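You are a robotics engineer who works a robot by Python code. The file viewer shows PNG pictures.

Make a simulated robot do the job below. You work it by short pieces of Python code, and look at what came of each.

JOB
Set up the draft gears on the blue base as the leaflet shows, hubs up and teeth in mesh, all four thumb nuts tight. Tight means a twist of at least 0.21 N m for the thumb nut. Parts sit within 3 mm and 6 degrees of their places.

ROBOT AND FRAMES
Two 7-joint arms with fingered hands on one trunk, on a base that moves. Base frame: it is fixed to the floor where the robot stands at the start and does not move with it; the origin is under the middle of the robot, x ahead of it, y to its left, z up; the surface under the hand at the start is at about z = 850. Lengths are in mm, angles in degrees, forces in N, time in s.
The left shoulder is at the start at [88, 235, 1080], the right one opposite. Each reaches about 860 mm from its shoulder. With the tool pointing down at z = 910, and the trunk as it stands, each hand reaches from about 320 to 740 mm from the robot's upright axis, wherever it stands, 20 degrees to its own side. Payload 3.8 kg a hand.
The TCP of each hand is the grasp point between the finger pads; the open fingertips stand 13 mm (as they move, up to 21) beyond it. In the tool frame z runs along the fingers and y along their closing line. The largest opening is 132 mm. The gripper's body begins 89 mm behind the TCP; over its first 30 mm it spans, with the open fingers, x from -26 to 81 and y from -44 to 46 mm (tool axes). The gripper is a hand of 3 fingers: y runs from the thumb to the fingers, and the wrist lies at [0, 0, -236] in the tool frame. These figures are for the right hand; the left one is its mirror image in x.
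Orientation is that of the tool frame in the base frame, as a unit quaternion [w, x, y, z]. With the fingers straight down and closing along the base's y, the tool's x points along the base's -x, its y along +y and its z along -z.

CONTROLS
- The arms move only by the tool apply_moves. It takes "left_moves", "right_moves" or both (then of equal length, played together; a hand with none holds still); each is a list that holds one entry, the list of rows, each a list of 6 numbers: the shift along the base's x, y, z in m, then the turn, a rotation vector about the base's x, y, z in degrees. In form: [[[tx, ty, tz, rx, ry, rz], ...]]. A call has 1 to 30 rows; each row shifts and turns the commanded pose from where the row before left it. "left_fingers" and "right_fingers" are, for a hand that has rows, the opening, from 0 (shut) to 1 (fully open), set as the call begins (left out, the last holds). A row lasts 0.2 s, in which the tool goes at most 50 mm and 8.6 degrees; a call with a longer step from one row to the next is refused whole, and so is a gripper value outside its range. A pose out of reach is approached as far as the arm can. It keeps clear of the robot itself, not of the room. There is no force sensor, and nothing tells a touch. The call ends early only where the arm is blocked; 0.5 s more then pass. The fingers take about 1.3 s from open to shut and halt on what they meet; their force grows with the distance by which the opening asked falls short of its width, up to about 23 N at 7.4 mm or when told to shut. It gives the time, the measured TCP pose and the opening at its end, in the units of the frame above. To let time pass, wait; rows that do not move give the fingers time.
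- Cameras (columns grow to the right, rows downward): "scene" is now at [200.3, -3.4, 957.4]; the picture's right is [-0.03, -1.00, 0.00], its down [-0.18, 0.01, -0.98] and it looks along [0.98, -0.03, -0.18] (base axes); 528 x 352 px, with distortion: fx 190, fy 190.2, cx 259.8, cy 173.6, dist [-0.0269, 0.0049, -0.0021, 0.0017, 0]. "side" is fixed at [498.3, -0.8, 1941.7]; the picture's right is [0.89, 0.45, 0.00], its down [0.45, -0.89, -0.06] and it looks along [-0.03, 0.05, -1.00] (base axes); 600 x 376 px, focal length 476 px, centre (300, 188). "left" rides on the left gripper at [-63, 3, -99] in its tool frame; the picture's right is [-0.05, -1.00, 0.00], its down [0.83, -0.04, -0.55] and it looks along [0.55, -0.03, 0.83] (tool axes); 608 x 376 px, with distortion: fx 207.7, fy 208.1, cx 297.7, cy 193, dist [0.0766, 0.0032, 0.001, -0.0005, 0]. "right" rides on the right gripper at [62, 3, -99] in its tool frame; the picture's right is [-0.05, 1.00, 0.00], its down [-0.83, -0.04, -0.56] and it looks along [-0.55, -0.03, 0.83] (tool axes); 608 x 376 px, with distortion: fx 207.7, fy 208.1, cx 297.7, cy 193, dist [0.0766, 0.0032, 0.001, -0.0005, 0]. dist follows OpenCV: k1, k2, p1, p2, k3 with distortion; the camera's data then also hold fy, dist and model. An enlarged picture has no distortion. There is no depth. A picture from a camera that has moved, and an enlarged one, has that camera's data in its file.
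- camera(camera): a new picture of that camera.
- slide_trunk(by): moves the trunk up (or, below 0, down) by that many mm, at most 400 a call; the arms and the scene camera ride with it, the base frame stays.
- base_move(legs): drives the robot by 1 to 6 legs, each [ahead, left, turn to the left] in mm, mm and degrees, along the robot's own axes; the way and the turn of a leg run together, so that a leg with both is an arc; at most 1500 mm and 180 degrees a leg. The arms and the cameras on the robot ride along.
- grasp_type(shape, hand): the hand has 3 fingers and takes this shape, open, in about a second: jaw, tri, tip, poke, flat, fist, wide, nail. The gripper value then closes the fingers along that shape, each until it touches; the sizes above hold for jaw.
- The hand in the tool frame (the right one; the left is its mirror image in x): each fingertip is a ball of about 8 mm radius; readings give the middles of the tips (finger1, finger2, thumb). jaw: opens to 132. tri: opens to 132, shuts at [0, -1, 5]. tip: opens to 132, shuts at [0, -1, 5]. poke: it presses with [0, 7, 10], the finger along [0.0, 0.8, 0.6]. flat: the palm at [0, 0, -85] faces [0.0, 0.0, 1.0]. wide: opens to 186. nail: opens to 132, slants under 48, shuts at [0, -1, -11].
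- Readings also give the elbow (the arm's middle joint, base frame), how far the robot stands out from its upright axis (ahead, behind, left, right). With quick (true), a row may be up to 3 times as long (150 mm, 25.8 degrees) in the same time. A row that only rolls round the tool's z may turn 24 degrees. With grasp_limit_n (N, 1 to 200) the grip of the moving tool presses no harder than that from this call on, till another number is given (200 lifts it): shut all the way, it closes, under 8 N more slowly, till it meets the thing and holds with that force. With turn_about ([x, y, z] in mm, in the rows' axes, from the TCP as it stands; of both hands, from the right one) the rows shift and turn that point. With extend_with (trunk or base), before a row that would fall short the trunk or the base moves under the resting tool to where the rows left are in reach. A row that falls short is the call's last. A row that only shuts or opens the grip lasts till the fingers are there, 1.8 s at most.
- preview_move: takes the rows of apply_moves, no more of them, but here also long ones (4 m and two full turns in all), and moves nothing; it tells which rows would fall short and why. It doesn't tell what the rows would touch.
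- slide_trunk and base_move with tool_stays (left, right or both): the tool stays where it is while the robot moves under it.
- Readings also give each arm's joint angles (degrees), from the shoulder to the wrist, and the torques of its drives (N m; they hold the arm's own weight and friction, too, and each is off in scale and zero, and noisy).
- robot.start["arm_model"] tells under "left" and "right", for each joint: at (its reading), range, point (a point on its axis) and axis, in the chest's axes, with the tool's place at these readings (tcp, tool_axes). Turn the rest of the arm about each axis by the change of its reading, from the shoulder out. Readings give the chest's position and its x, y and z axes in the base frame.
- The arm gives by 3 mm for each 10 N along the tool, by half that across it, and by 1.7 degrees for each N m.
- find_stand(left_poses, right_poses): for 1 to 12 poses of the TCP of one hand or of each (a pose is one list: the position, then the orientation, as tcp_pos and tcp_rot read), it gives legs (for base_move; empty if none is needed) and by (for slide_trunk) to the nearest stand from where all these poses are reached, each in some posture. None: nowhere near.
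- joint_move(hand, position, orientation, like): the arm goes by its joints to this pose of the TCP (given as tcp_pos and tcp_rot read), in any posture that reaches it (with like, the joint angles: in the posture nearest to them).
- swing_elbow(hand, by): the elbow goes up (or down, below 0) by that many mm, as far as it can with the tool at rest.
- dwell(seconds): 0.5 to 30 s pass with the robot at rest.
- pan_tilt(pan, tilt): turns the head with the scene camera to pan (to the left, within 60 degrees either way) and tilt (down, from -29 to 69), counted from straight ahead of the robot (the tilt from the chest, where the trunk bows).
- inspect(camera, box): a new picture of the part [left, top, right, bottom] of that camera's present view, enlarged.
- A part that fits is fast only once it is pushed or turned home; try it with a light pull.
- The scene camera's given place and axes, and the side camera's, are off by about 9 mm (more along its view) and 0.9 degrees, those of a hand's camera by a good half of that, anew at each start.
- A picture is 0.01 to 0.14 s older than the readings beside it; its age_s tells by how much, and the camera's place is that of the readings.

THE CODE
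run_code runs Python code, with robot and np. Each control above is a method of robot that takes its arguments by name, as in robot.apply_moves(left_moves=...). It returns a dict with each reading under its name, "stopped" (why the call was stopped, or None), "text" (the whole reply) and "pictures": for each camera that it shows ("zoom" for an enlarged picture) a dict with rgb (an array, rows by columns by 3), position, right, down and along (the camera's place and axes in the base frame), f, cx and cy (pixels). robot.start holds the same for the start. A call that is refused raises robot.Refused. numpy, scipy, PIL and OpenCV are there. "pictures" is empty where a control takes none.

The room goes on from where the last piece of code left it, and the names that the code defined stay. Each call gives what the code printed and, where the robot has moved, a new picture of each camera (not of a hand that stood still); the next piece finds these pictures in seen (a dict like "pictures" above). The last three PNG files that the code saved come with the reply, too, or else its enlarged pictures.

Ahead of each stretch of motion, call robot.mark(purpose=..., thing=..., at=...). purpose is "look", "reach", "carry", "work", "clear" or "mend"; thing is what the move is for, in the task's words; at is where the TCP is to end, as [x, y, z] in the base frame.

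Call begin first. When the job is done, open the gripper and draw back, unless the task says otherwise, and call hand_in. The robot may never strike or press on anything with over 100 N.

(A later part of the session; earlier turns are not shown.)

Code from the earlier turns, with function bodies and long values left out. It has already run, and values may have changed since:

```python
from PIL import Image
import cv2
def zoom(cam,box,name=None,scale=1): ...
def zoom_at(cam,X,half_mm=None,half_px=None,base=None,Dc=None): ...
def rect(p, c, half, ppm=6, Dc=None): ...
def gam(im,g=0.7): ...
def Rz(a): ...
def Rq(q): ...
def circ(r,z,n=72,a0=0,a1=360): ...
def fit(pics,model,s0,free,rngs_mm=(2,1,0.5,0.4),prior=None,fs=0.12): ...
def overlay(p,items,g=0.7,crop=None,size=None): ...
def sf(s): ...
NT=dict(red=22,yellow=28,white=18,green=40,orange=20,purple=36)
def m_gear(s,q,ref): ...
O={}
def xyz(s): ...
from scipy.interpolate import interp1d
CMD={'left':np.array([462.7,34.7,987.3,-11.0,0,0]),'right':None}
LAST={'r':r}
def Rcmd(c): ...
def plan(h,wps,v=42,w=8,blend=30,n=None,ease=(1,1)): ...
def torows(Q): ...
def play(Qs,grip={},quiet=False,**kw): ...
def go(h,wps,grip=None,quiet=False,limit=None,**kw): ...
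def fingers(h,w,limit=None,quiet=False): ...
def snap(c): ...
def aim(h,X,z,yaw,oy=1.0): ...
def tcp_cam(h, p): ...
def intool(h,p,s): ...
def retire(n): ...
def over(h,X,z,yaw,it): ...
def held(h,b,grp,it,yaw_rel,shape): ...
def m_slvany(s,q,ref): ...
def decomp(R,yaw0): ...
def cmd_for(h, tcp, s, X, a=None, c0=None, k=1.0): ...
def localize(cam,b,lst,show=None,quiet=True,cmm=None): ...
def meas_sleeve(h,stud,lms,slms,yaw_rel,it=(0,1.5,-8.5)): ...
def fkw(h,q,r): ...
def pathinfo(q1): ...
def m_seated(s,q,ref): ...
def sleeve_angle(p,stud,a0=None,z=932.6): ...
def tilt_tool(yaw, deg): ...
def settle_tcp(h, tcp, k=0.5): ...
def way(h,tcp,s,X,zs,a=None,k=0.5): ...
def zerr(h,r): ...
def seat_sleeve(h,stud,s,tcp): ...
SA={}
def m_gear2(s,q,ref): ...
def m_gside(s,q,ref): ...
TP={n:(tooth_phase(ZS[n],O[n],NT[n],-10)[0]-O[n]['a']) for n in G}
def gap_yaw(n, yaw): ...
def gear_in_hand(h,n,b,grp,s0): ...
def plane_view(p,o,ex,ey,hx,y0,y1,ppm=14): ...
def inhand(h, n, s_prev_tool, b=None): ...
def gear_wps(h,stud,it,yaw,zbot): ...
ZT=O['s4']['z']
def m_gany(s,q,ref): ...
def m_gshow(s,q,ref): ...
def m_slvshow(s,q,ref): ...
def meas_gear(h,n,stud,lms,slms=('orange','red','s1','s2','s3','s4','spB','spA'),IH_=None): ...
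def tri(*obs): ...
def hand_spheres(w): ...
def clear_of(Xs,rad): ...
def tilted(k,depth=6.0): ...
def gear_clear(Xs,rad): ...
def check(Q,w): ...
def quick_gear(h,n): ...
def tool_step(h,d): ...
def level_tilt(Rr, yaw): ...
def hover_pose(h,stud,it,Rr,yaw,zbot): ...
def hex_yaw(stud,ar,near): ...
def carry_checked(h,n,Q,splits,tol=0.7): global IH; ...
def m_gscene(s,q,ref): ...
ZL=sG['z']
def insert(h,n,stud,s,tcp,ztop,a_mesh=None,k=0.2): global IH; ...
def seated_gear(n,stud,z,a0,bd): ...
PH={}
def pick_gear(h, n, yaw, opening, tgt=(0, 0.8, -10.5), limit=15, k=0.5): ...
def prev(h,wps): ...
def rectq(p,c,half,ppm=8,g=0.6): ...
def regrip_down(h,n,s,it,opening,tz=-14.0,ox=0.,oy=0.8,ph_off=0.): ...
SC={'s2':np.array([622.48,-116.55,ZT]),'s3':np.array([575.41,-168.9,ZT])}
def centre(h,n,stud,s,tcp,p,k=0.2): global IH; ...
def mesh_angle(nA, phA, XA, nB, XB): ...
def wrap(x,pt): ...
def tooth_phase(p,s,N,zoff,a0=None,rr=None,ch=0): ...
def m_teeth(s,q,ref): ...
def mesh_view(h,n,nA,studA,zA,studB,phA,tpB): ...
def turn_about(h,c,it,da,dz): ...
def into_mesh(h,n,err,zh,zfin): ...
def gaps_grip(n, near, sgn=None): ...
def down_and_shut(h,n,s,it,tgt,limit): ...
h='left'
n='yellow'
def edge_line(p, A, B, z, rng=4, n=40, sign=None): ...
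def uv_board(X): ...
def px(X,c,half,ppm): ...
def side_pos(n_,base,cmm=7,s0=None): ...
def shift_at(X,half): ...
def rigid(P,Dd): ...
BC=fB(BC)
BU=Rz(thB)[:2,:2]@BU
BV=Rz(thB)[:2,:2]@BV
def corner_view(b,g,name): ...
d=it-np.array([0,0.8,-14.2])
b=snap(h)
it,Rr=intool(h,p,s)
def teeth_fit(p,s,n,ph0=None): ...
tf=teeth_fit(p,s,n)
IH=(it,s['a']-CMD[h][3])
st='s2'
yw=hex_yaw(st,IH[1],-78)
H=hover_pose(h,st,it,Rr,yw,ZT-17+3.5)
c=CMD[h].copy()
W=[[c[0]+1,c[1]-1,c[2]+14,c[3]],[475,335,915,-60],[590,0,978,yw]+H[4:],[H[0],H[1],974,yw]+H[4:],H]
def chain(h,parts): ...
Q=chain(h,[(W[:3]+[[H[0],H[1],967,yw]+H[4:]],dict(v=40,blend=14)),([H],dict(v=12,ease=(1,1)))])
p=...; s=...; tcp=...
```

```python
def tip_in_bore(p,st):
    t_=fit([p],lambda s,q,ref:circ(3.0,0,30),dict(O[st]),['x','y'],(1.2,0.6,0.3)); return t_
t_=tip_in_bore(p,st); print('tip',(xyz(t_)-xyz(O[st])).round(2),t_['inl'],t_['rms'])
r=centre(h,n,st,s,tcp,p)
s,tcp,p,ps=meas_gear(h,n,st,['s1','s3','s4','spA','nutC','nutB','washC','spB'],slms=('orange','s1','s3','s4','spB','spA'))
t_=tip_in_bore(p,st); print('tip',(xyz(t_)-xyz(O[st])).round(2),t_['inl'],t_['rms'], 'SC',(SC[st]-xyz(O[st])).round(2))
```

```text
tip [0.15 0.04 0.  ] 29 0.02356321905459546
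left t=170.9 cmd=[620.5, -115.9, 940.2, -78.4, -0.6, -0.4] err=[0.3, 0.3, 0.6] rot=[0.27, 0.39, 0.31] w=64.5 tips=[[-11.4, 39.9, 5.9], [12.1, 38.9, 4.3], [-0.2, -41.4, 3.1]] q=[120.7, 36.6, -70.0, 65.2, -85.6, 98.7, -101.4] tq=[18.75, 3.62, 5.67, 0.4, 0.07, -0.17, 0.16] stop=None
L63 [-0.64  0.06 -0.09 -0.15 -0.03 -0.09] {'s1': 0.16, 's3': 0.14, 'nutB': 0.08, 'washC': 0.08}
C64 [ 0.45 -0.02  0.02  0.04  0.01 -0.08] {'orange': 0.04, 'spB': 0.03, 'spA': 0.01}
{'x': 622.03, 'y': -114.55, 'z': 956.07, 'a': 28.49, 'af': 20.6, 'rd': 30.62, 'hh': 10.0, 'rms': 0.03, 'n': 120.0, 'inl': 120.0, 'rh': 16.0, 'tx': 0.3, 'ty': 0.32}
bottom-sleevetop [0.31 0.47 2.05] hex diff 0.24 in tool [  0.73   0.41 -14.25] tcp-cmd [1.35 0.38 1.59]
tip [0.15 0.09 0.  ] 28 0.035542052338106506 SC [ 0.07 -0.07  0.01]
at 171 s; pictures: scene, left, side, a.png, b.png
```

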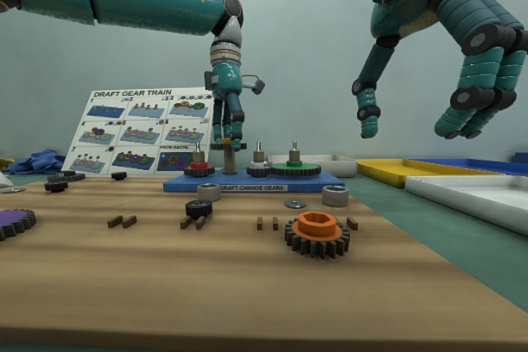

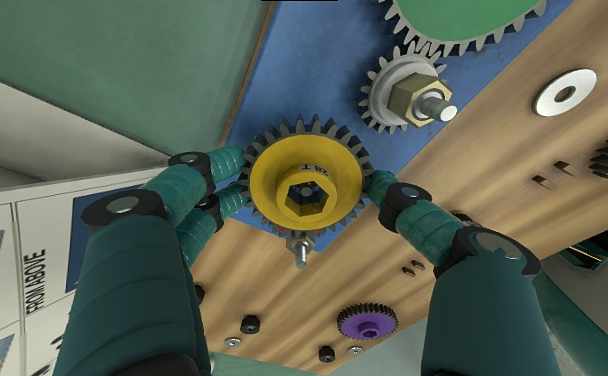

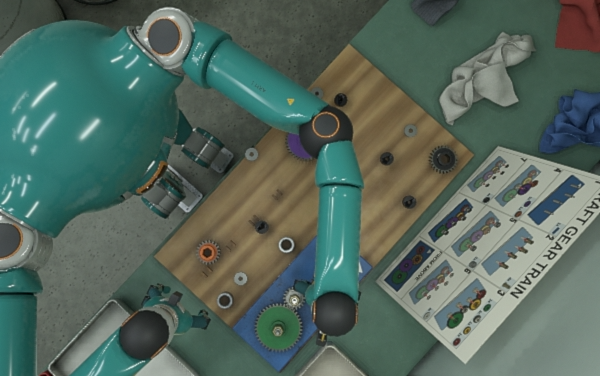

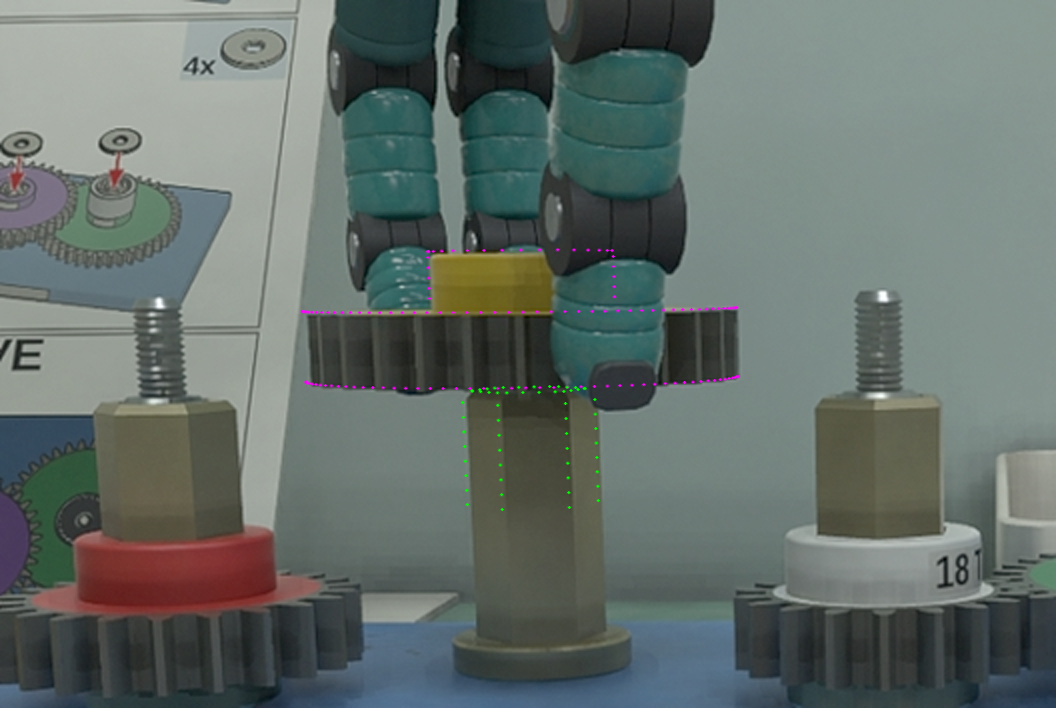

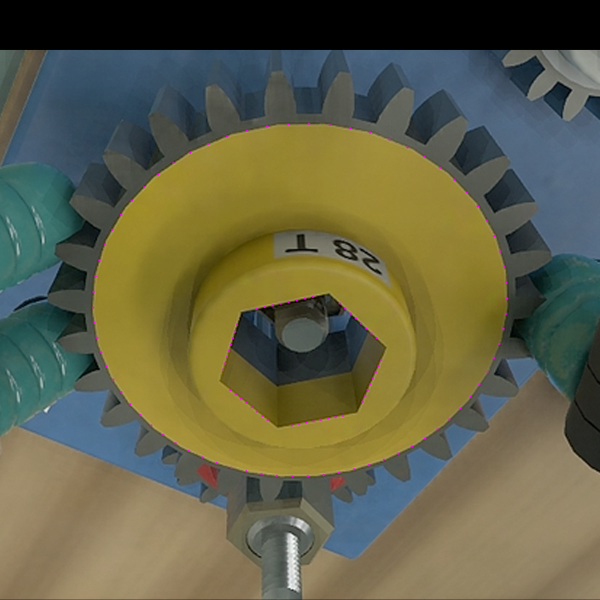

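```python
IH=(intool(h,p,s)[0],s['a']-CMD[h][3]); aT=s['a']-wrap(s['a']-SA[st],60)
dm=wrap(mesh_angle('red',PH['red'],xyz(O['s1']),n,xyz(O[st]))-(aT+TP[n]),360/28); print(aT,dm)
s_=dict(s,tx=s['tx']*0.4,ty=s['ty']*0.4)
Wy=way(h,tcp,s_,SC[st]+[0.08,0.1,0],[ZT+5.8,ZT-2,ZT-12,ZL+14.4],a=[aT,aT,aT+dm,aT+dm],k=0.15)
r=go(h,Wy[:2],v=3.5,blend=0.5); print('z err',zerr(h,r))
assert zerr(h,r)<2.6
r=go(h,Wy[2:],v=7,blend=2); print('z err',zerr(h,r))
b=snap(h); bs=snap('scene'); g=localize(h,b,['s1','s3','s4','spA','nutC','nutB','washC']); b['grp']=g
t,Rt=tcp_cam(h,b); X=t+Rt@IH[0]; p,s=gear_in_hand(h,n,b,g,dict(O[n],x=X[0],y=X[1],z=X[2],a=CMD[h][3]+IH[1])); it,Rr=intool(h,p,s); print(sf(s),it.round(2))
tf=teeth_fit(p,s,n,s['a']+TP[n]); print('yellow phase',tf['ph'],tf['inl'],'needs',wrap(mesh_angle('red',PH['red'],xyz(O['s1']),n,xyz(O[st]))-tf['ph'],360/28))
pr=zoom_at(h,xyz(O['s1'])-[0,0,49],half_mm=45,base=b); pr['grp']=g
sA=dict(O['red'],x=SC['s1'][0],y=SC['s1'][1],z=ZL,a=0,tx=0,ty=0,N=22,ph=PH['red'],t=3.4,zt=-10,c=102,w=125)
sA=fit([pr],m_teeth,sA,['ph'],(0.8,0.5)); print('red',sA['ph'],PH['red'],sA['inl'],sA['n'])
Image.fromarray(overlay(pr,[(m_teeth,sA)],g=0.55)).save('a.png')
ps=zoom_at('scene',[615,-85,905],half_px=30,base=bs); Image.fromarray(gam(ps['rgb'],0.6)).resize((800,800),Image.LANCZOS).save('b.png')
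```

```text
28.24534351419367 3.9043007322889327
left t=172.2 cmd=[620.4, -116.2, 931.5, -78.6, -0.7, -0.5] err=[1.0, -2.5, 1.2] rot=[0.19, 0.09, 0.56] w=64.3 tips=[[-11.4, 39.9, 5.9], [12.1, 38.9, 4.3], [-0.2, -41.4, 3.1]] q=[119.8, 36.8, -70.3, 66.4, -86.3, 97.5, -100.7] tq=[18.82, 3.52, 5.73, 0.42, 0.09, -0.23, 0.13] stop=None
z err 1.5048026535021564
left t=173.7 cmd=[620.5, -116.2, 909.1, -74.7, -0.7, -0.6] err=[-0.2, -0.2, 0.9] rot=[0.24, 0.21, 0.09] w=64.3 tips=[[-11.4, 39.9, 5.9], [12.1, 38.9, 4.3], [-0.2, -41.4, 3.1]] q=[117.8, 36.8, -71.0, 67.7, -87.3, 95.5, -96.7] tq=[18.45, 2.54, 5.81, -0.3, 0.12, -0.2, 0.07] stop=None
z err 1.2247093495698664
L65 [-0.72 -0.47  0.28 -0.16 -0.11 -0.13] {'s1': 0.08, 's3': 0.08, 'spA': 0.2, 'nutB': 0.09}
{'x': 621.39, 'y': -115.1, 'z': 924.31, 'a': 32.16, 'af': 20.6, 'rd': 30.62, 'hh': 10.0, 'rms': 0.05, 'n': 104.0, 'inl': 94.0, 'rh': 16.0, 'tx': 0.36, 'ty': -0.04} [  0.68   0.38 -14.24]
yellow phase -2.17095049149089 175 needs 0.17800879629545996
red -2.4799388438705128 -2.14643648880183 68 96
at 174 s; pictures: scene, left, side, a.png, b.png
```

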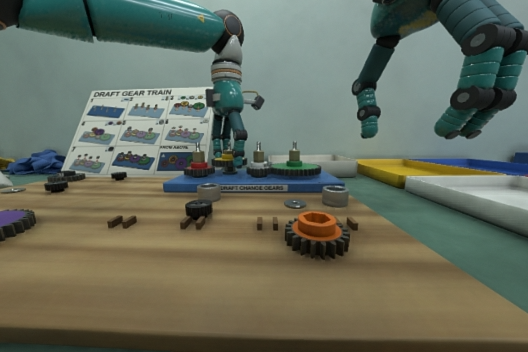

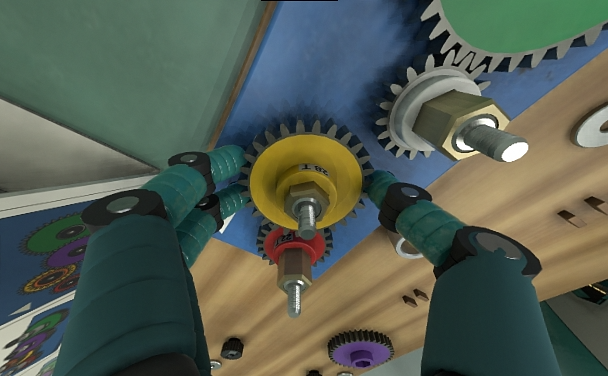

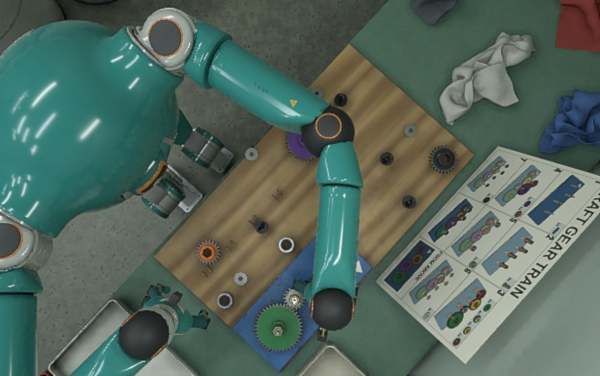

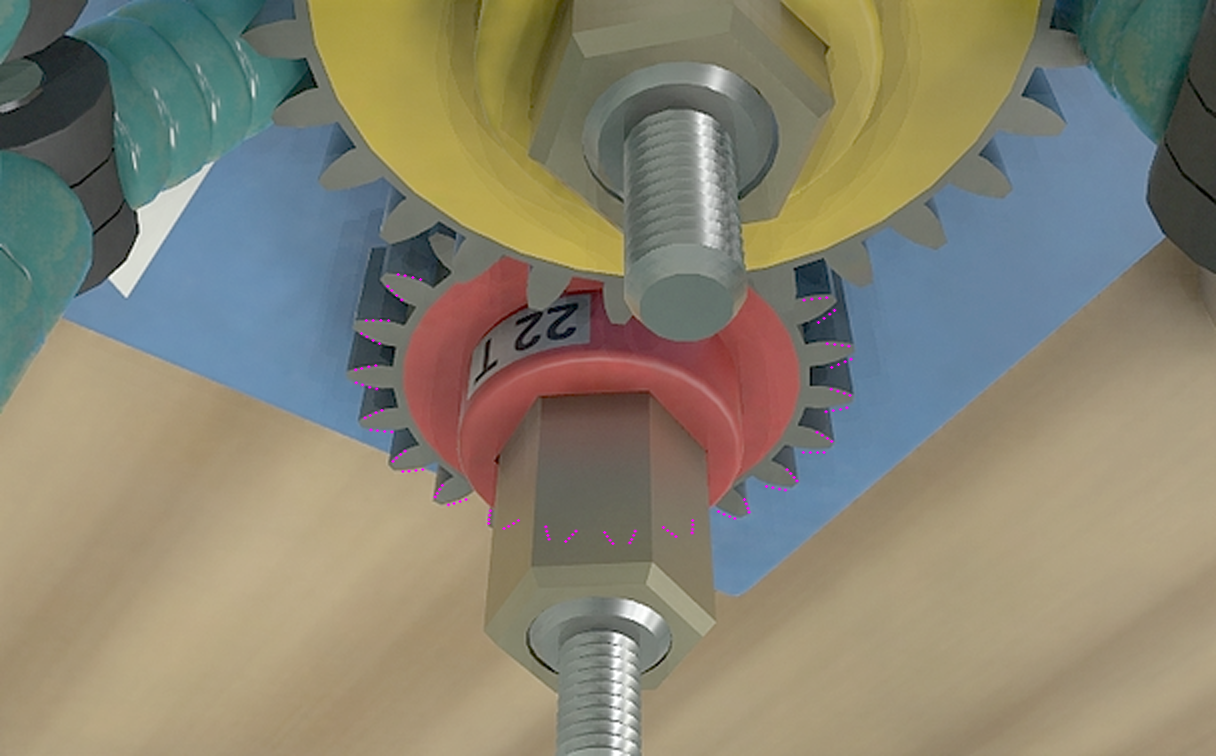

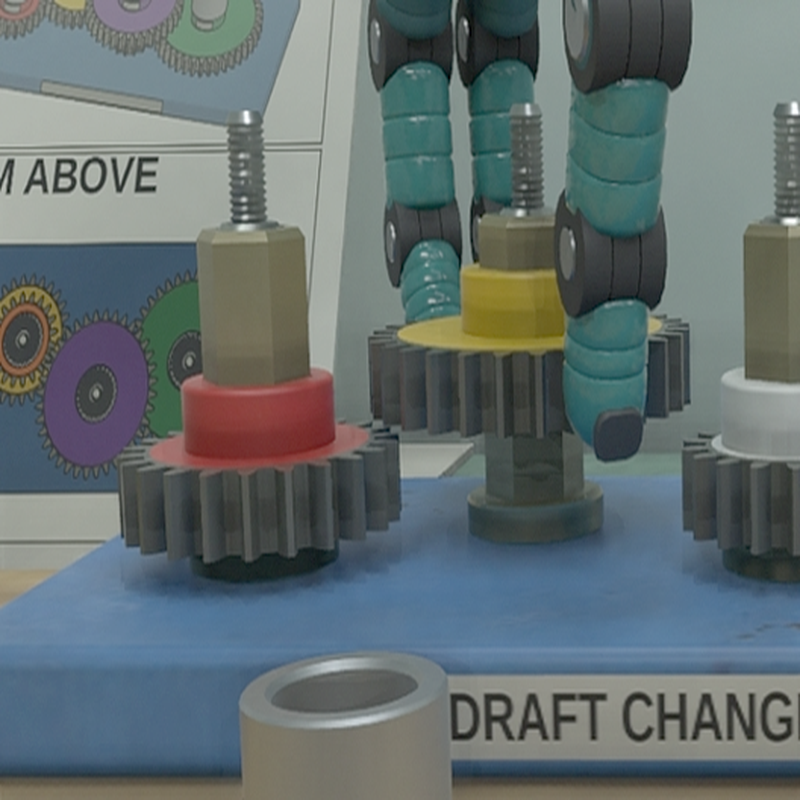

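```python
IH=(it,s['a']-CMD[h][3])
robot.mark(purpose='work',thing='yellow gear into mesh with the red gear',at=[620.5,-116.2,895.6])
fin=into_mesh(h,n,0.3,s['z'],ZL+0.4)
r=go(h,[fin],v=4); print('z err',zerr(h,r))
b=snap(h); g=localize(h,b,['s1','s3','s4','spA','nutC','nutB','washC']); b['grp']=g
t,Rt=tcp_cam(h,b); X=t+Rt@IH[0]; p,s=gear_in_hand(h,n,b,g,dict(O[n],x=X[0],y=X[1],z=X[2],a=CMD[h][3]+IH[1])); it,Rr=intool(h,p,s); print(sf(s),it.round(2))
bs=snap('scene'); ps=zoom_at('scene',[615,-85,905],half_px=30,base=bs); Image.fromarray(gam(ps['rgb'],0.6)).resize((800,800),Image.LANCZOS).save('b.png')
```

```text
left t=175.1 cmd=[620.5, -116.2, 902.1, -74.4, -0.7, -0.6] err=[0.0, -0.5, 0.8] rot=[0.23, 0.21, 0.36] w=64.3 tips=[[-11.4, 39.9, 5.9], [12.1, 38.9, 4.3], [-0.2, -41.4, 3.1]] q=[117.2, 36.6, -71.2, 67.6, -87.7, 94.9, -96.3] tq=[19.25, 2.79, 5.68, 0.09, -0.05, -0.2, 0.15] stop=None
z err 1.1
left t=176.1 cmd=[620.5, -116.2, 895.4, -74.4, -0.7, -0.6] err=[-0.2, -1.3, 1.3] rot=[0.23, 0.21, 0.36] w=64.2 tips=[[-11.4, 39.9, 5.9], [12.1, 38.9, 4.3], [-0.2, -41.4, 3.1]] q=[116.6, 36.6, -71.4, 67.9, -88.0, 94.4, -96.1] tq=[18.21, 3.09, 6.15, 0.28, 0.0, -0.23, 0.16] stop=None
z err 1.6165206540401187
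L66 [-1.06 -0.58  0.05 -0.06 -0.15 -0.09] {'s1': 0.11, 's3': 0.11, 'spA': 0.33, 'nutB': 0.11}
{'x': 621.74, 'y': -115.08, 'z': 910.42, 'a': 32.54, 'af': 20.6, 'rd': 30.62, 'hh': 10.0, 'rms': 0.04, 'n': 91.0, 'inl': 86.0, 'rh': 16.0, 'tx': 0.32, 'ty': 0.05} [  0.74   0.39 -14.23]
at 176 s; pictures: scene, left, side, b.png
```

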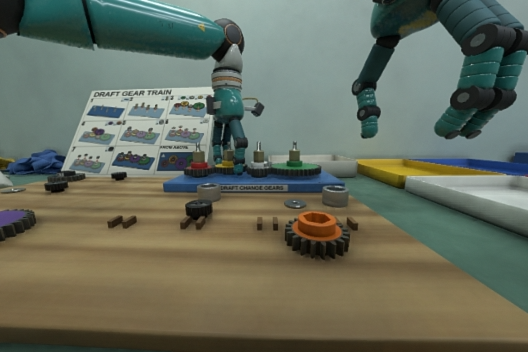

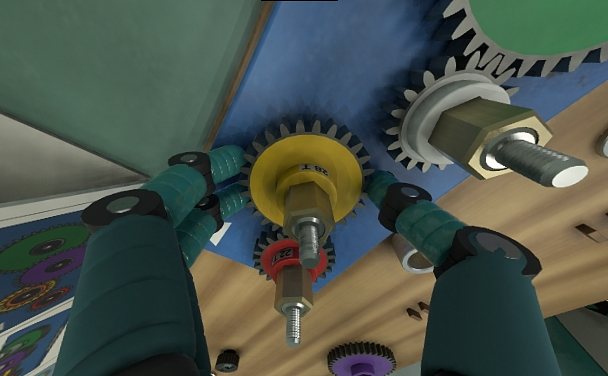

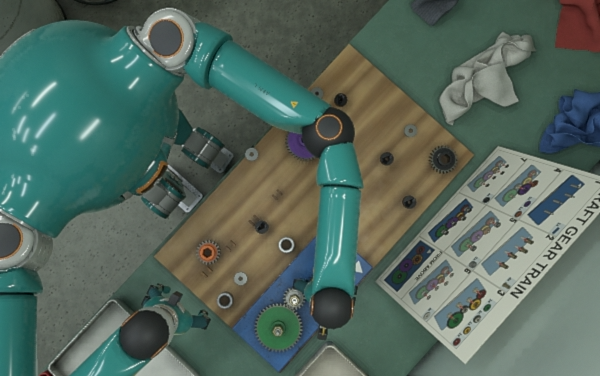

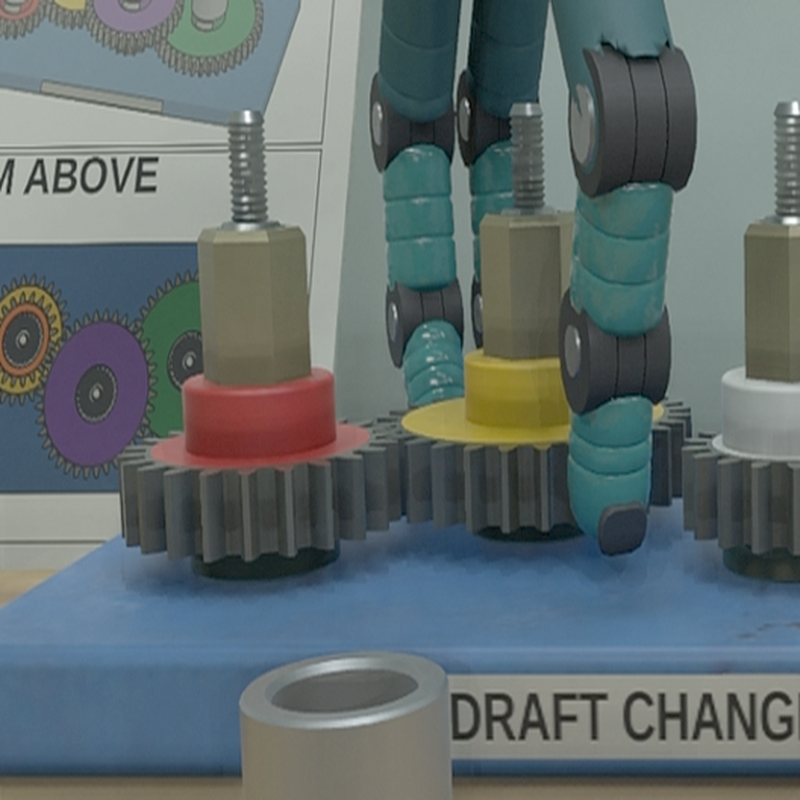

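```python
c=CMD[h].copy()
robot.mark(purpose='clear',thing='yellow gear',at=[float(c[0]),float(c[1]),975.])
r=fingers(h,86,quiet=True)
SA['s2']=s['a']; n='purple'
y=gap_yaw(n,-57); print(y)
A=aim(h,xyz(O[n]),902,y,oy=0.8)
Q=chain(h,[([[c[0],c[1],975,c[3]],[560,0,975,-68],[A[0]+6,A[1]-12,935,y],A],dict(v=42,blend=16))]); print(Q.round(0)[:,:4].tolist())
r=play({h:Q[:4]},quiet=True)
robot.mark(purpose='reach',thing='purple gear',at=[float(A[0]),float(A[1]),877.])
r=play({h:Q[3:]},{h:108})
b=snap(h); p,s=gear_in_hand(h,n,b,None,dict(O[n])); it,Rr=intool(h,p,s); print(sf(s),it.round(2))
tf=teeth_fit(p,s,n,s['a']+TP[n]); print('TP change',wrap(tf['ph']-s['a']-TP[n],10),tf['inl'],tf['n'])
Image.fromarray(overlay(p,[(m_gear,s),(m_teeth,tf)],crop=1.3,size=600)).save('a.png')
bd=snap('side'); pz=zoom_at('side',[600,-140,900],half_mm=150,base=bd); pz['grp']='side'; Image.fromarray(rectq(pz,[600,-140,900],150,ppm=3,g=0.8)).save('b.png')
```

```text
-52.669244885442254
[[620.0, -116.0, 895.0, -74.0], [620.0, -116.0, 908.0, -74.0], [620.0, -116.0, 947.0, -74.0], [612.0, -99.0, 975.0, -73.0], [593.0, -63.0, 975.0, -71.0], [574.0, -26.0, 975.0, -69.0], [553.0, 9.0, 972.0, -67.0], [528.0, 40.0, 964.0, -64.0], [502.0, 72.0, 955.0, -60.0], [477.0, 103.0, 946.0, -57.0], [452.0, 134.0, 937.0, -54.0], [441.0, 151.0, 912.0, -53.0], [440.0, 154.0, 902.0, -53.0]]
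left t=180.6 cmd=[439.5, 154.5, 902.3, -52.7, 0.0, 0.0] err=[-0.9, 0.4, 2.4] rot=[0.05, 0.36, 0.31] w=105.8 tips=[[-11.4, 60.9, 4.7], [11.5, 61.5, 4.0], [-0.3, -62.8, 4.3]] q=[100.0, 95.6, -61.1, 135.7, -75.6, 87.7, -66.0] tq=[6.73, 2.43, 4.25, -0.92, -0.07, -0.19, 0.19] stop=None
{'x': 440.4, 'y': 154.69, 'z': 886.35, 'a': 3.3, 'af': 20.6, 'rd': 40.62, 'hh': 10.0, 'rms': 0.04, 'n': 114.0, 'inl': 114.0, 'rh': 16.0, 'tx': 0.31, 'ty': 0.13} [-0.2  -0.24 18.75]
TP change -0.08411231904119187 236 240
at 181 s; pictures: scene, left, side, a.png, b.png
```

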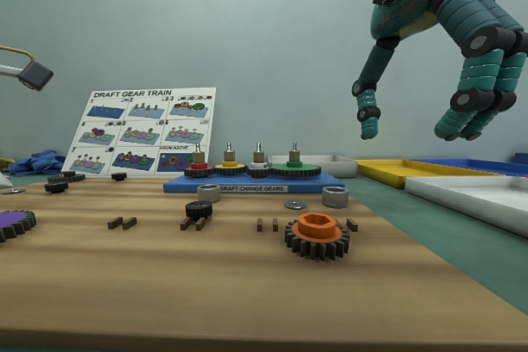

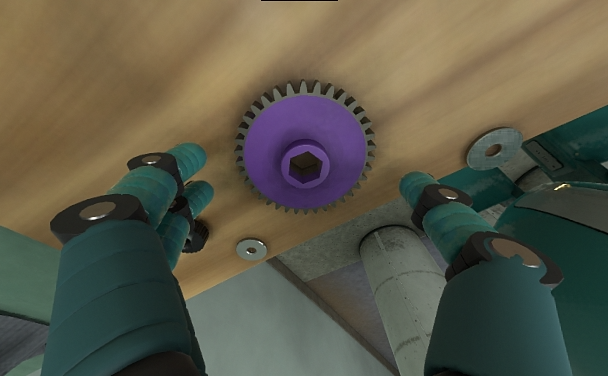

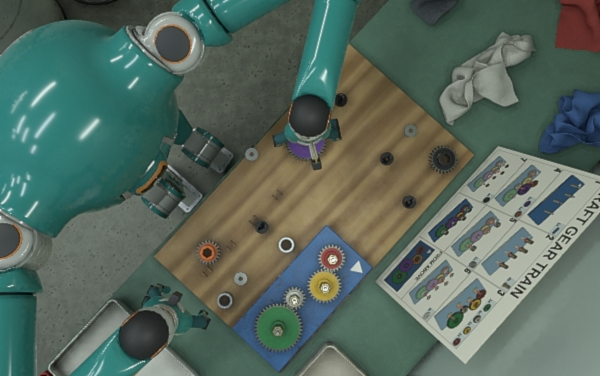

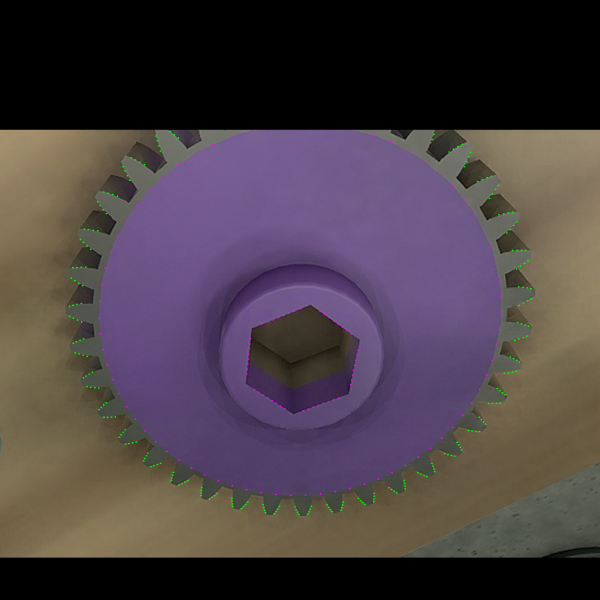

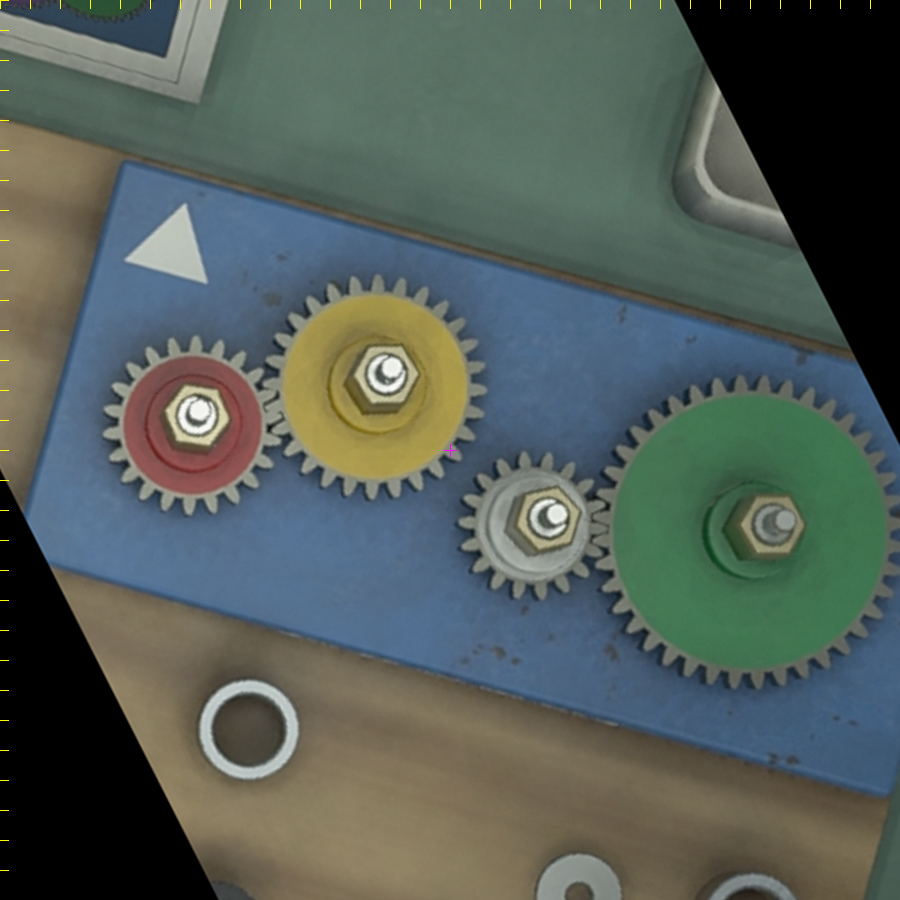

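```python
TP[n]+=wrap(tf['ph']-s['a']-TP[n],10); O[n]['a']=s['a']
A=aim(h,xyz(O[n]),875.6,CMD[h][3],oy=0.4)
r=go(h,[A],v=11)
b=snap(h); p,s=gear_in_hand(h,n,b,None,s); it,Rr=intool(h,p,s); print('down',it.round(2))
d=it-np.array([0,0.4,-9.3]); d[:2]*=np.abs(d[:2])>1.2; d[2]*=abs(d[2])>0.5
c=CMD[h].copy(); dn=tool_step(h,d)
r=play({h:np.array([c,dn,dn])},{h:84},grasp_limit_n=8)
b=snap(h); p,s=gear_in_hand(h,n,b,None,s); it,Rr=intool(h,p,s); print('shut',sf(s),it.round(2),'tcp-cmd',(tcp_cam(h,b)[0]-CMD[h][:3]).round(2))
Image.fromarray(overlay(p,[(m_gear,s)],crop=1.6,size=600)).save('a.png')
```

```text
left t=182.0 cmd=[439.8, 154.7, 875.9, -52.7, 0.0, 0.0] err=[-0.3, -1.3, 2.0] rot=[-0.0, 0.26, 0.21] w=105.8 tips=[[-11.4, 60.9, 4.7], [11.5, 61.5, 4.0], [-0.3, -62.8, 4.3]] q=[99.4, 94.8, -66.2, 136.5, -80.1, 83.9, -65.4] tq=[7.58, 2.65, 4.23, -0.27, 0.05, -0.13, 0.17] stop=None
down [ 1.13 -0.17 -9.71]
left t=183.5 cmd=[439.8, 154.7, 875.9, -52.7, 0.0, 0.0] err=[0.1, -0.9, 1.7] rot=[-0.0, 0.26, 0.1] w=85.3 tips=[[-12.1, 49.7, 4.9], [11.9, 50.4, 4.8], [0.2, -54.4, 4.4]] q=[99.3, 94.9, -66.2, 136.4, -80.1, 83.8, -65.7] tq=[7.32, 3.16, 4.56, -0.19, 0.29, -0.31, 0.19] stop=None
shut {'x': 440.7, 'y': 155.4, 'z': 885.84, 'a': 3.91, 'af': 20.6, 'rd': 40.62, 'hh': 10.0, 'rms': 0.05, 'n': 120.0, 'inl': 120.0, 'rh': 16.0, 'tx': 0.24, 'ty': 0.25} [ 0.97 -1.02 -9.95] tcp-cmd [ 2.23  0.55 -0.02]
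at 184 s; pictures: scene, left, side, a.png
```

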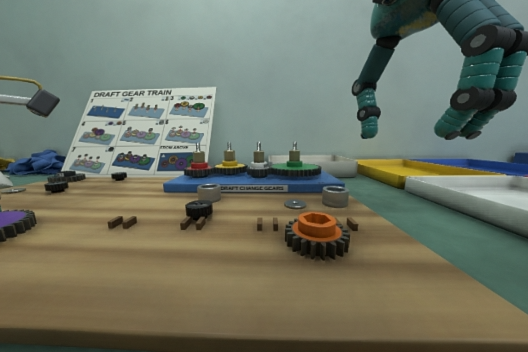

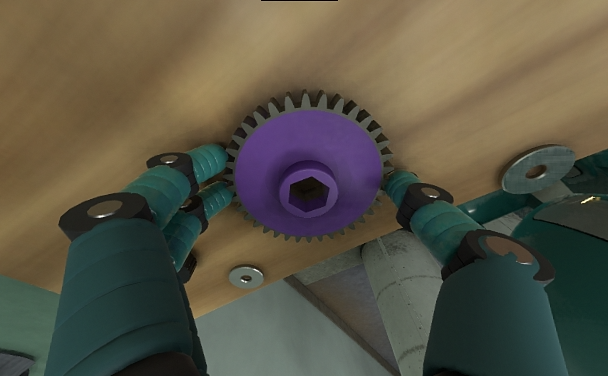

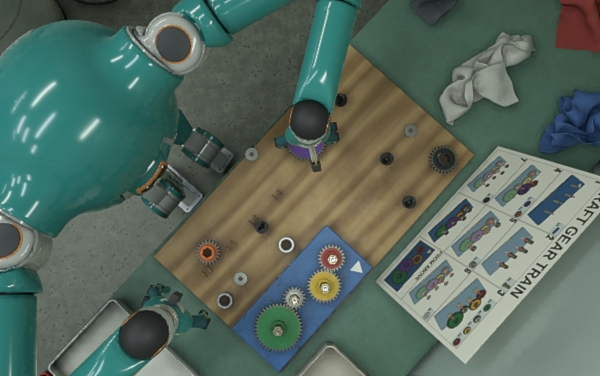

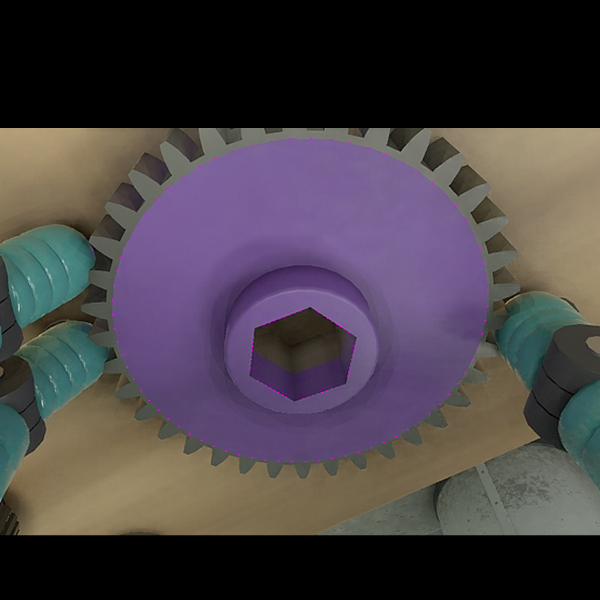

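```python
IH=(it,s['a']-CMD[h][3]); c=CMD[h].copy()
Cp=BC+26*BU+22*BV; print(Cp)
E=over(h,Cp+2.0*(BU+BV),876.4,-56,it)
Wp=[[527,215,876.3,-53],[554,272,876.3,-54],[541,330,876.3,-55],E]
Q=plan(h,Wp,v=20,blend=30); print(len(Q))
Sp=hand_spheres(88); Qd=interp1d(np.arange(len(Q)),Q,axis=0)(np.linspace(0,len(Q)-1,120))
for k in ('nutA','nutB','washA','washD','washB'):
    X=xyz(O[k]); dg=np.hypot(Qd[:,0]-X[0],Qd[:,1]-X[1]).min()-47.5-15
    df=min((np.hypot(np.maximum(np.hypot(P_[:,0]-X[0],P_[:,1]-X[1])-15,0),np.maximum(P_[:,2]-X[2],0))-Sp[:,3]).min() for P_ in [Sp[:,:3]@Rcmd(c_).T+c_[:3] for c_ in Qd])
    print(k,round(dg,1),round(df,1))
print([uv_board(q_) for q_ in Q[-8:]])
print(robot.preview_move(left_moves=[torows(Q)])['text'].split('\n')[0])
robot.mark(purpose='carry',thing='purple gear (slide it to the board corner for a deep grip)',at=[float(v) for v in E[:3]])
r=play({h:Q[:6]})
p,s,it=inhand(h,n,IH); print(sf(s),it.round(2))
```

```text
[446.93657215 373.99169978]
19
nutA 13.3 3.0
nutB 30.8 39.0
washA 31.8 23.6
washD 41.7 42.3
washB 63.9 47.4
[(139.0, 60.2), (125.6, 45.8), (108.1, 37.1), (88.8, 33.4), (69.3, 30.4), (49.9, 27.4), (34.5, 25.1), (29.4, 24.3)]
every row is in reach
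!! time_s: 185.3
left_tcp_pos: [504.8, 198.6, 880.5]
left_tcp_rot: [-0.006, 0.443, 0.897, -0.013]
left_width: 84.3
left_shape: jaw
left_fingertips: [[-12.0, 49.6, 5.9], [11.9, 50.4, 4.8], [-0.3, -52.7, 4.0]]
left_joint angles: [96.5, 97.2, -65.9, 121.6, -78.3, 84.3, -83.1]
left_joint torques: [7.41, 4.29, 4.45, -1.35, -0.94, -0.07, 0.18]
left_elbow: [335.6, 443.1, 1137.9]
right_tcp_pos: [372.9, -271.0, 965.1]
right_tcp_rot: [-0.001, 0.718, -0.696, -0.001]
right_width: 69.6
right_shape: jaw
right_fingertips: [[12.2, 43.0, 5.4], [-11.8, 43.0, 5.0], [0.8, -44.1, 3.7]]
right_joint angles: [116.4, 75.4, -63.0, 128.1, -69.4, 95.8, 68.8]
right_joint torques: [10.97, 2.64, 5.19, -1.69, 0.05, 0.01, 0.0]
right_elbow: [248.7, -540.4, 1157.2]
left joints allow a turn about the tool's z of: [90.0, -250.0]
trunk travel left (down, up): [-376.0, 106.0]
robot x, y, heading: [28.1, -34.1, -11.2]
stands out:
Traceback (most recent call last):
  File "code118", line 14, in <module>
    r=play({h:Q[:6]})
  File "code20", line 42, in play
    print('!!',r['text'][:900]); raise RuntimeError('move ended early')
                                 ^^^^^^^^^^^^^^^^^^^^^^^^^^^^^^^^^^^^^^
RuntimeError: move ended early
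at 185 s; pictures: scene, left, side
```

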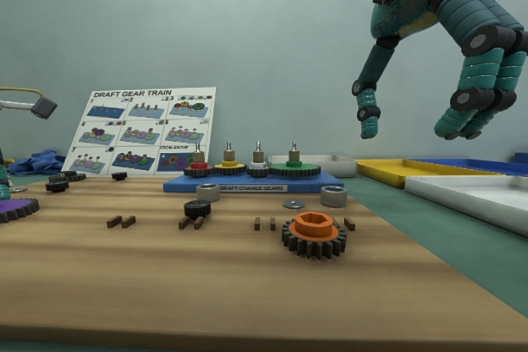

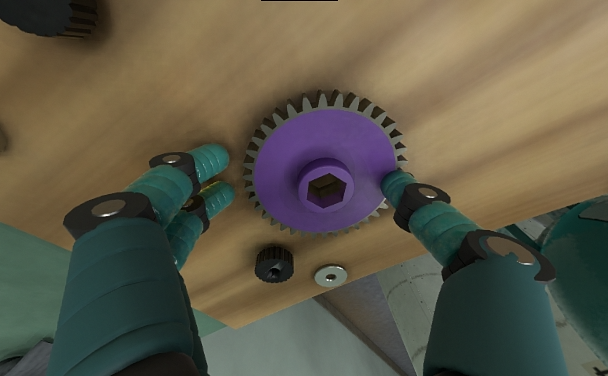

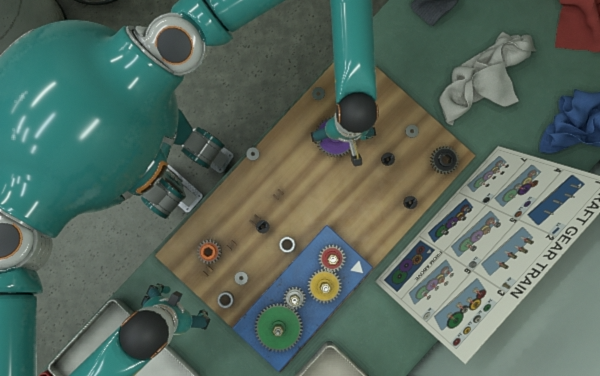

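```python
print(LAST['r']['text'][850:]); print(LAST['r']['stopped']); print(CMD[h],Q[:6].round(1))
bd1=bd; bd=snap('side')
def shift2(b0,b1,X,half):
    ims_=[cv2.cvtColor(rect(dict(b_,cam='side',grp='side'),X,half,2),cv2.COLOR_RGB2GRAY).astype(np.float32) for b_ in (b0,b1)]
    M=np.eye(2,3,dtype=np.float32); sh,_=cv2.phaseCorrelate(ims_[0],ims_[1]); M[:,2]=sh
    cc,M=cv2.findTransformECC(ims_[0],ims_[1],M,cv2.MOTION_TRANSLATION,(3,100,1e-6),None,3)
    return np.array([-M[1,2]/2,-M[0,2]/2,cc]).round(2)
for nm_,X,hf in (('tri',[672,-50,883],18),('red',[609,-55,900],32),('white',[575,-168,900],26),('green',[573,-241,900],50),('spA',[509,-77,886],22),('spB',[442,-247,886],22),('nutC',[711,135,881],22),('black',[738,252,880],36),('washB',[345,72,868],14),('orange',[360,-170,880],34)):
    print(nm_,shift2(bd1,bd,X,hf))
b=snap(h); t,Rt=tcp_cam(h,b); X=t+Rt@[1,-12,-6]
p,s=gear_in_hand(h,n,b,None,dict(O[n],x=X[0],y=X[1],z=886.2)); it,Rr=intool(h,p,s); print(sf(s),it.round(2),t.round(1))
Image.fromarray(overlay(p,[(m_gear,s)],crop=1.6,size=700)).save('a.png')
```

```text
ot x, y, heading: [28.1, -34.1, -11.2]
stands out: [500.0, 280.0, 602.0, 519.0]
chest position: [69.4, -42.8, 1075.1]
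chest axes: [[0.877, -0.1698, -0.4494], [0.1902, 0.9817, 0.0002], [0.4411, -0.0857, 0.8933]]
head pan, tilt: [-1.8, 10.3]
stopped in row 5 (left hand): the arm was blocked; the commanded pose is now the measured one
stopped in row 5 (left hand): the arm was blocked; the commanded pose is now the measured one
[508.46810698 202.52341654 876.21386512 -52.93763965   0.
   0.        ] [[439.8 154.7 875.9 -52.7   0.    0. ]
 [444.9 158.2 875.9 -52.7   0.    0. ]
 [460.1 168.7 876.  -52.7   0.    0. ]
 [476.3 179.9 876.1 -52.8   0.    0. ]
 [492.4 191.1 876.1 -52.9   0.    0. ]
 [508.5 202.5 876.2 -52.9   0.    0. ]]
tri [0.81 0.15 0.99]
red [0.74 0.3  0.97]
white [0.29 0.32 0.97]
green [0.31 0.43 0.98]
spA [1.41 1.4  0.99]
spB [0.52 1.74 0.97]
nutC [2.55 0.32 0.99]
Traceback (most recent call last):
  File "code119", line 9, in <module>
    print(nm_,shift2(bd1,bd,X,hf))
              ~~~~~~^^^^^^^^^^^^^
  File "code119", line 6, in shift2
    cc,M=cv2.findTransformECC(ims_[0],ims_[1],M,cv2.MOTION_TRANSLATION,(3,100,1e-6),None,3)
         ~~~~~~~~~~~~~~~~~~~~^^^^^^^^^^^^^^^^^^^^^^^^^^^^^^^^^^^^^^^^^^^^^^^^^^^^^^^^^^^^^^
cv2.error: OpenCV(4.12.0) /io/opencv/modules/video/src/ecc.cpp:589: error: (-7:Iterations do not converge) The algorithm stopped before its convergence. The correlation is going to be minimized. Images may be uncorrelated or non-overlapped in function 'findTransformECC'
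at 185 s; pictures: none, as the robot has not moved
```

```python
r=LAST['r']
def resync(h,r):
    CMD[h]=np.r_[r[h+'_tcp_pos'],decomp(Rq(r[h+'_tcp_rot']),CMD[h][3])]; return CMD[h]
print(resync(h,r))
b=snap(h); t,Rt=tcp_cam(h,b); X=t+Rt@[1,-12,-6]
p,s=gear_in_hand(h,n,b,None,dict(O[n],x=X[0],y=X[1],z=886.2)); it,Rr=intool(h,p,s); print(sf(s),it.round(2),t.round(1))
Image.fromarray(overlay(p,[(m_gear,s)],crop=1.6,size=700)).save('a.png')
bs=snap('scene'); ps=zoom('scene',[0,150,70,240]); Image.fromarray(gam(ps['rgb'],0.6)).resize((700,900),Image.LANCZOS).save('b.png')
print(robot.start['text'][-1200:])
```

```text
[504.8        198.6        880.5        -52.56662583  -1.03071303
   1.27548304]
{'x': 496.52, 'y': 193.96, 'z': 886.27, 'a': 5.96, 'af': 20.6, 'rd': 40.62, 'hh': 10.0, 'rms': 0.04, 'n': 114.0, 'inl': 114.0, 'rh': 16.0, 'tx': 0.21, 'ty': 0.16} [  1.2  -10.41  -5.23] [505.4 199.3 880.8]
time_s: 0.0
left_tcp_pos: [411.6, 151.0, 987.1]
left_tcp_rot: [0.0, 0.0, 1.0, -0.001]
left_width: 132.1
left_shape: jaw
left_fingertips: [[-11.5, 73.4, 5.3], [11.9, 74.1, 4.8], [0.1, -74.6, 3.8]]
left_joint angles: [108.6, 65.8, -48.7, 119.2, -72.5, 108.0, -7.8]
left_joint torques: [11.71, 2.35, 4.33, -0.74, 0.08, -0.03, 0.18]
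left_elbow: [346.2, 424.9, 1121.3]
right_tcp_pos: [313.0, -201.0, 1192.1]
right_tcp_rot: [0.0, -0.001, 1.0, 0.001]
right_width: 131.9
right_shape: jaw
right_fingertips: [[11.8, 74.1, 4.6], [-12.0, 74.3, 5.5], [0.0, -74.6, 3.4]]
right_joint angles: [27.1, 146.7, 41.9, 100.8, -26.6, 102.5, 139.0]
right_joint torques: [4.11, 4.36, 2.55, -4.59, 0.05, -0.03, 0.01]
right_elbow: [115.2, -409.9, 1341.4]
trunk travel left (down, up): [-375.0, 107.0]
robot x, y, heading: [-0.9, -1.2, -0.0]
stands out: [500.0, 280.0, 496.0, 485.0]
chest position: [41.6, -0.8, 1073.3]
chest axes: [[0.8929, 0.0, -0.4503], [0.0, 1.0, 0.0], [0.4503, 0.0, 0.8929]]
head pan, tilt: [-1.8, 10.3]
at 185 s; pictures: a.png, b.png
```

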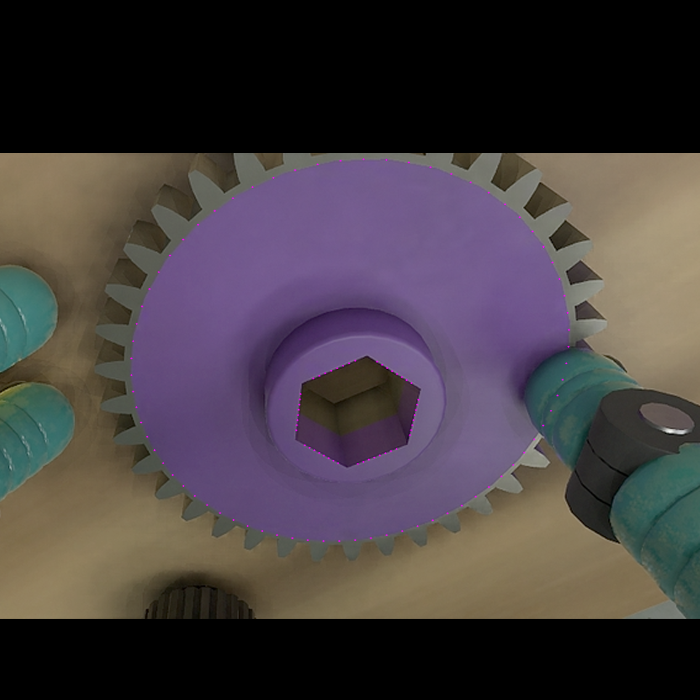

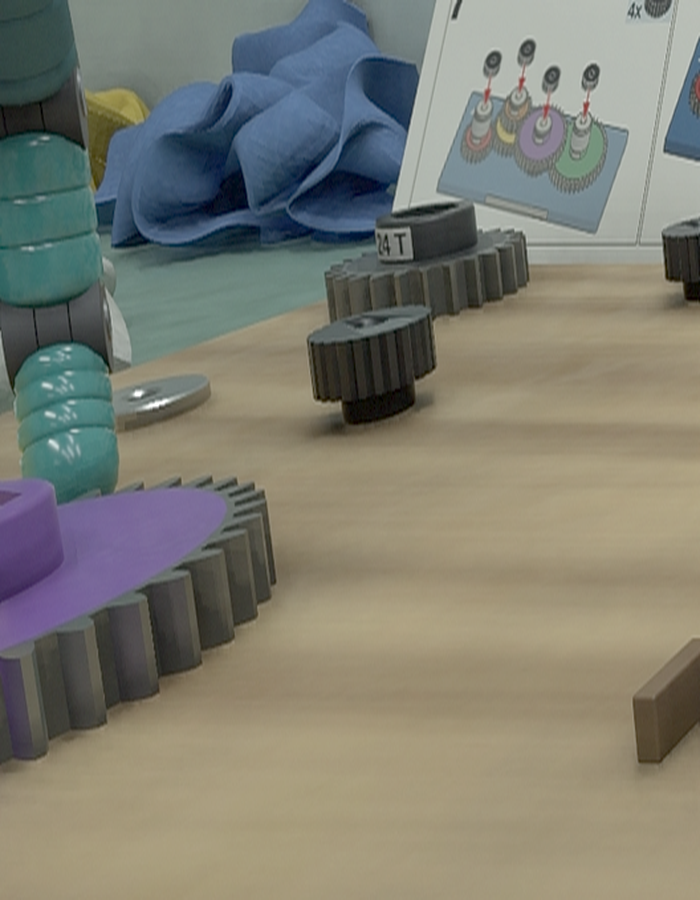

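```python
O[n].update(x=s['x'],y=s['y'],a=s['a'],z=886.2); c=CMD[h].copy()
robot.mark(purpose='mend',thing='purple gear (new grip on its hub)',at=[float(s['x']),float(s['y']),875.])
A=aim(h,xyz(O[n]),906,-52.6,oy=-1.0)
r=go(h,[[c[0],c[1],c[2]+14,c[3]],A],v=14,blend=6)
r=robot.grasp_type(shape='nail',hand='left'); print(r['text'][:420])
r=fingers(h,46,limit=200)
b=snap(h); p,s=gear_in_hand(h,n,b,None,dict(O[n])); it,Rr=intool(h,p,s); print(sf(s),it.round(2))
pz=zoom(h,[204,90,404,260]); Image.fromarray(gam(pz['rgb'],0.6)).resize((1000,850),Image.LANCZOS).save('a.png')
bs=snap('scene'); ps=zoom('scene',[0,130,80,230]); Image.fromarray(gam(ps['rgb'],0.6)).resize((720,900),Image.LANCZOS).save('b.png')
```

```text
left t=186.6 cmd=[497.2, 194.2, 906.3, -52.6, 0.0, 0.0] err=[1.0, -0.3, -1.1] rot=[0.31, -0.41, 0.14] w=83.1 tips=[[-12.0, 49.6, 5.9], [11.9, 50.4, 4.8], [1.0, -50.7, 5.6]] q=[99.1, 97.6, -63.7, 124.0, -77.5, 87.9, -79.9] tq=[8.21, 2.75, 4.97, -1.3, 0.16, -0.06, 0.14] stop=None
time_s: 187.5
left_tcp_pos: [498.1, 193.9, 904.9]
left_tcp_rot: [0.002, 0.442, 0.897, 0.004]
left_width: 131.2
left_shape: nail
left_fingertips: [[-12.7, 72.7, 6.0], [12.3, 70.9, 5.0], [0.1, -73.9, 4.9]]
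left_joint angles: [99.1, 97.5, -63.7, 124.0, -77.5, 87.9, -79.9]
left_joint torques: [7.61, 2.72, 4.94, -0.51, 0.01, -0.13, 0.18]
left_elbow: [332.9, 443.0, 1146.2]
right_tcp_pos: [373.1, -270.8, 965.2]
right_tcp_ro
left t=189.8 cmd=[497.2, 194.2, 906.3, -52.6, 0.0, 0.0] err=[0.9, -0.2, -1.4] rot=[0.31, -0.41, 0.14] w=42.0 tips=[[-11.7, 29.8, -10.7], [12.2, 28.5, -10.6], [0.5, -30.6, -10.9]] q=[99.1, 97.5, -63.7, 124.0, -77.5, 87.9, -79.9] tq=[7.64, 3.65, 5.31, -1.02, 0.02, -0.1, 0.08] stop=None
{'x': 499.51, 'y': 197.14, 'z': 886.39, 'a': 5.77, 'af': 20.6, 'rd': 40.62, 'hh': 10.0, 'rms': 0.04, 'n': 108.0, 'inl': 106.0, 'rh': 16.0, 'tx': 0.25, 'ty': 0.06} [ 0.74  1.81 18.44]
at 190 s; pictures: scene, left, side, a.png, b.png
```

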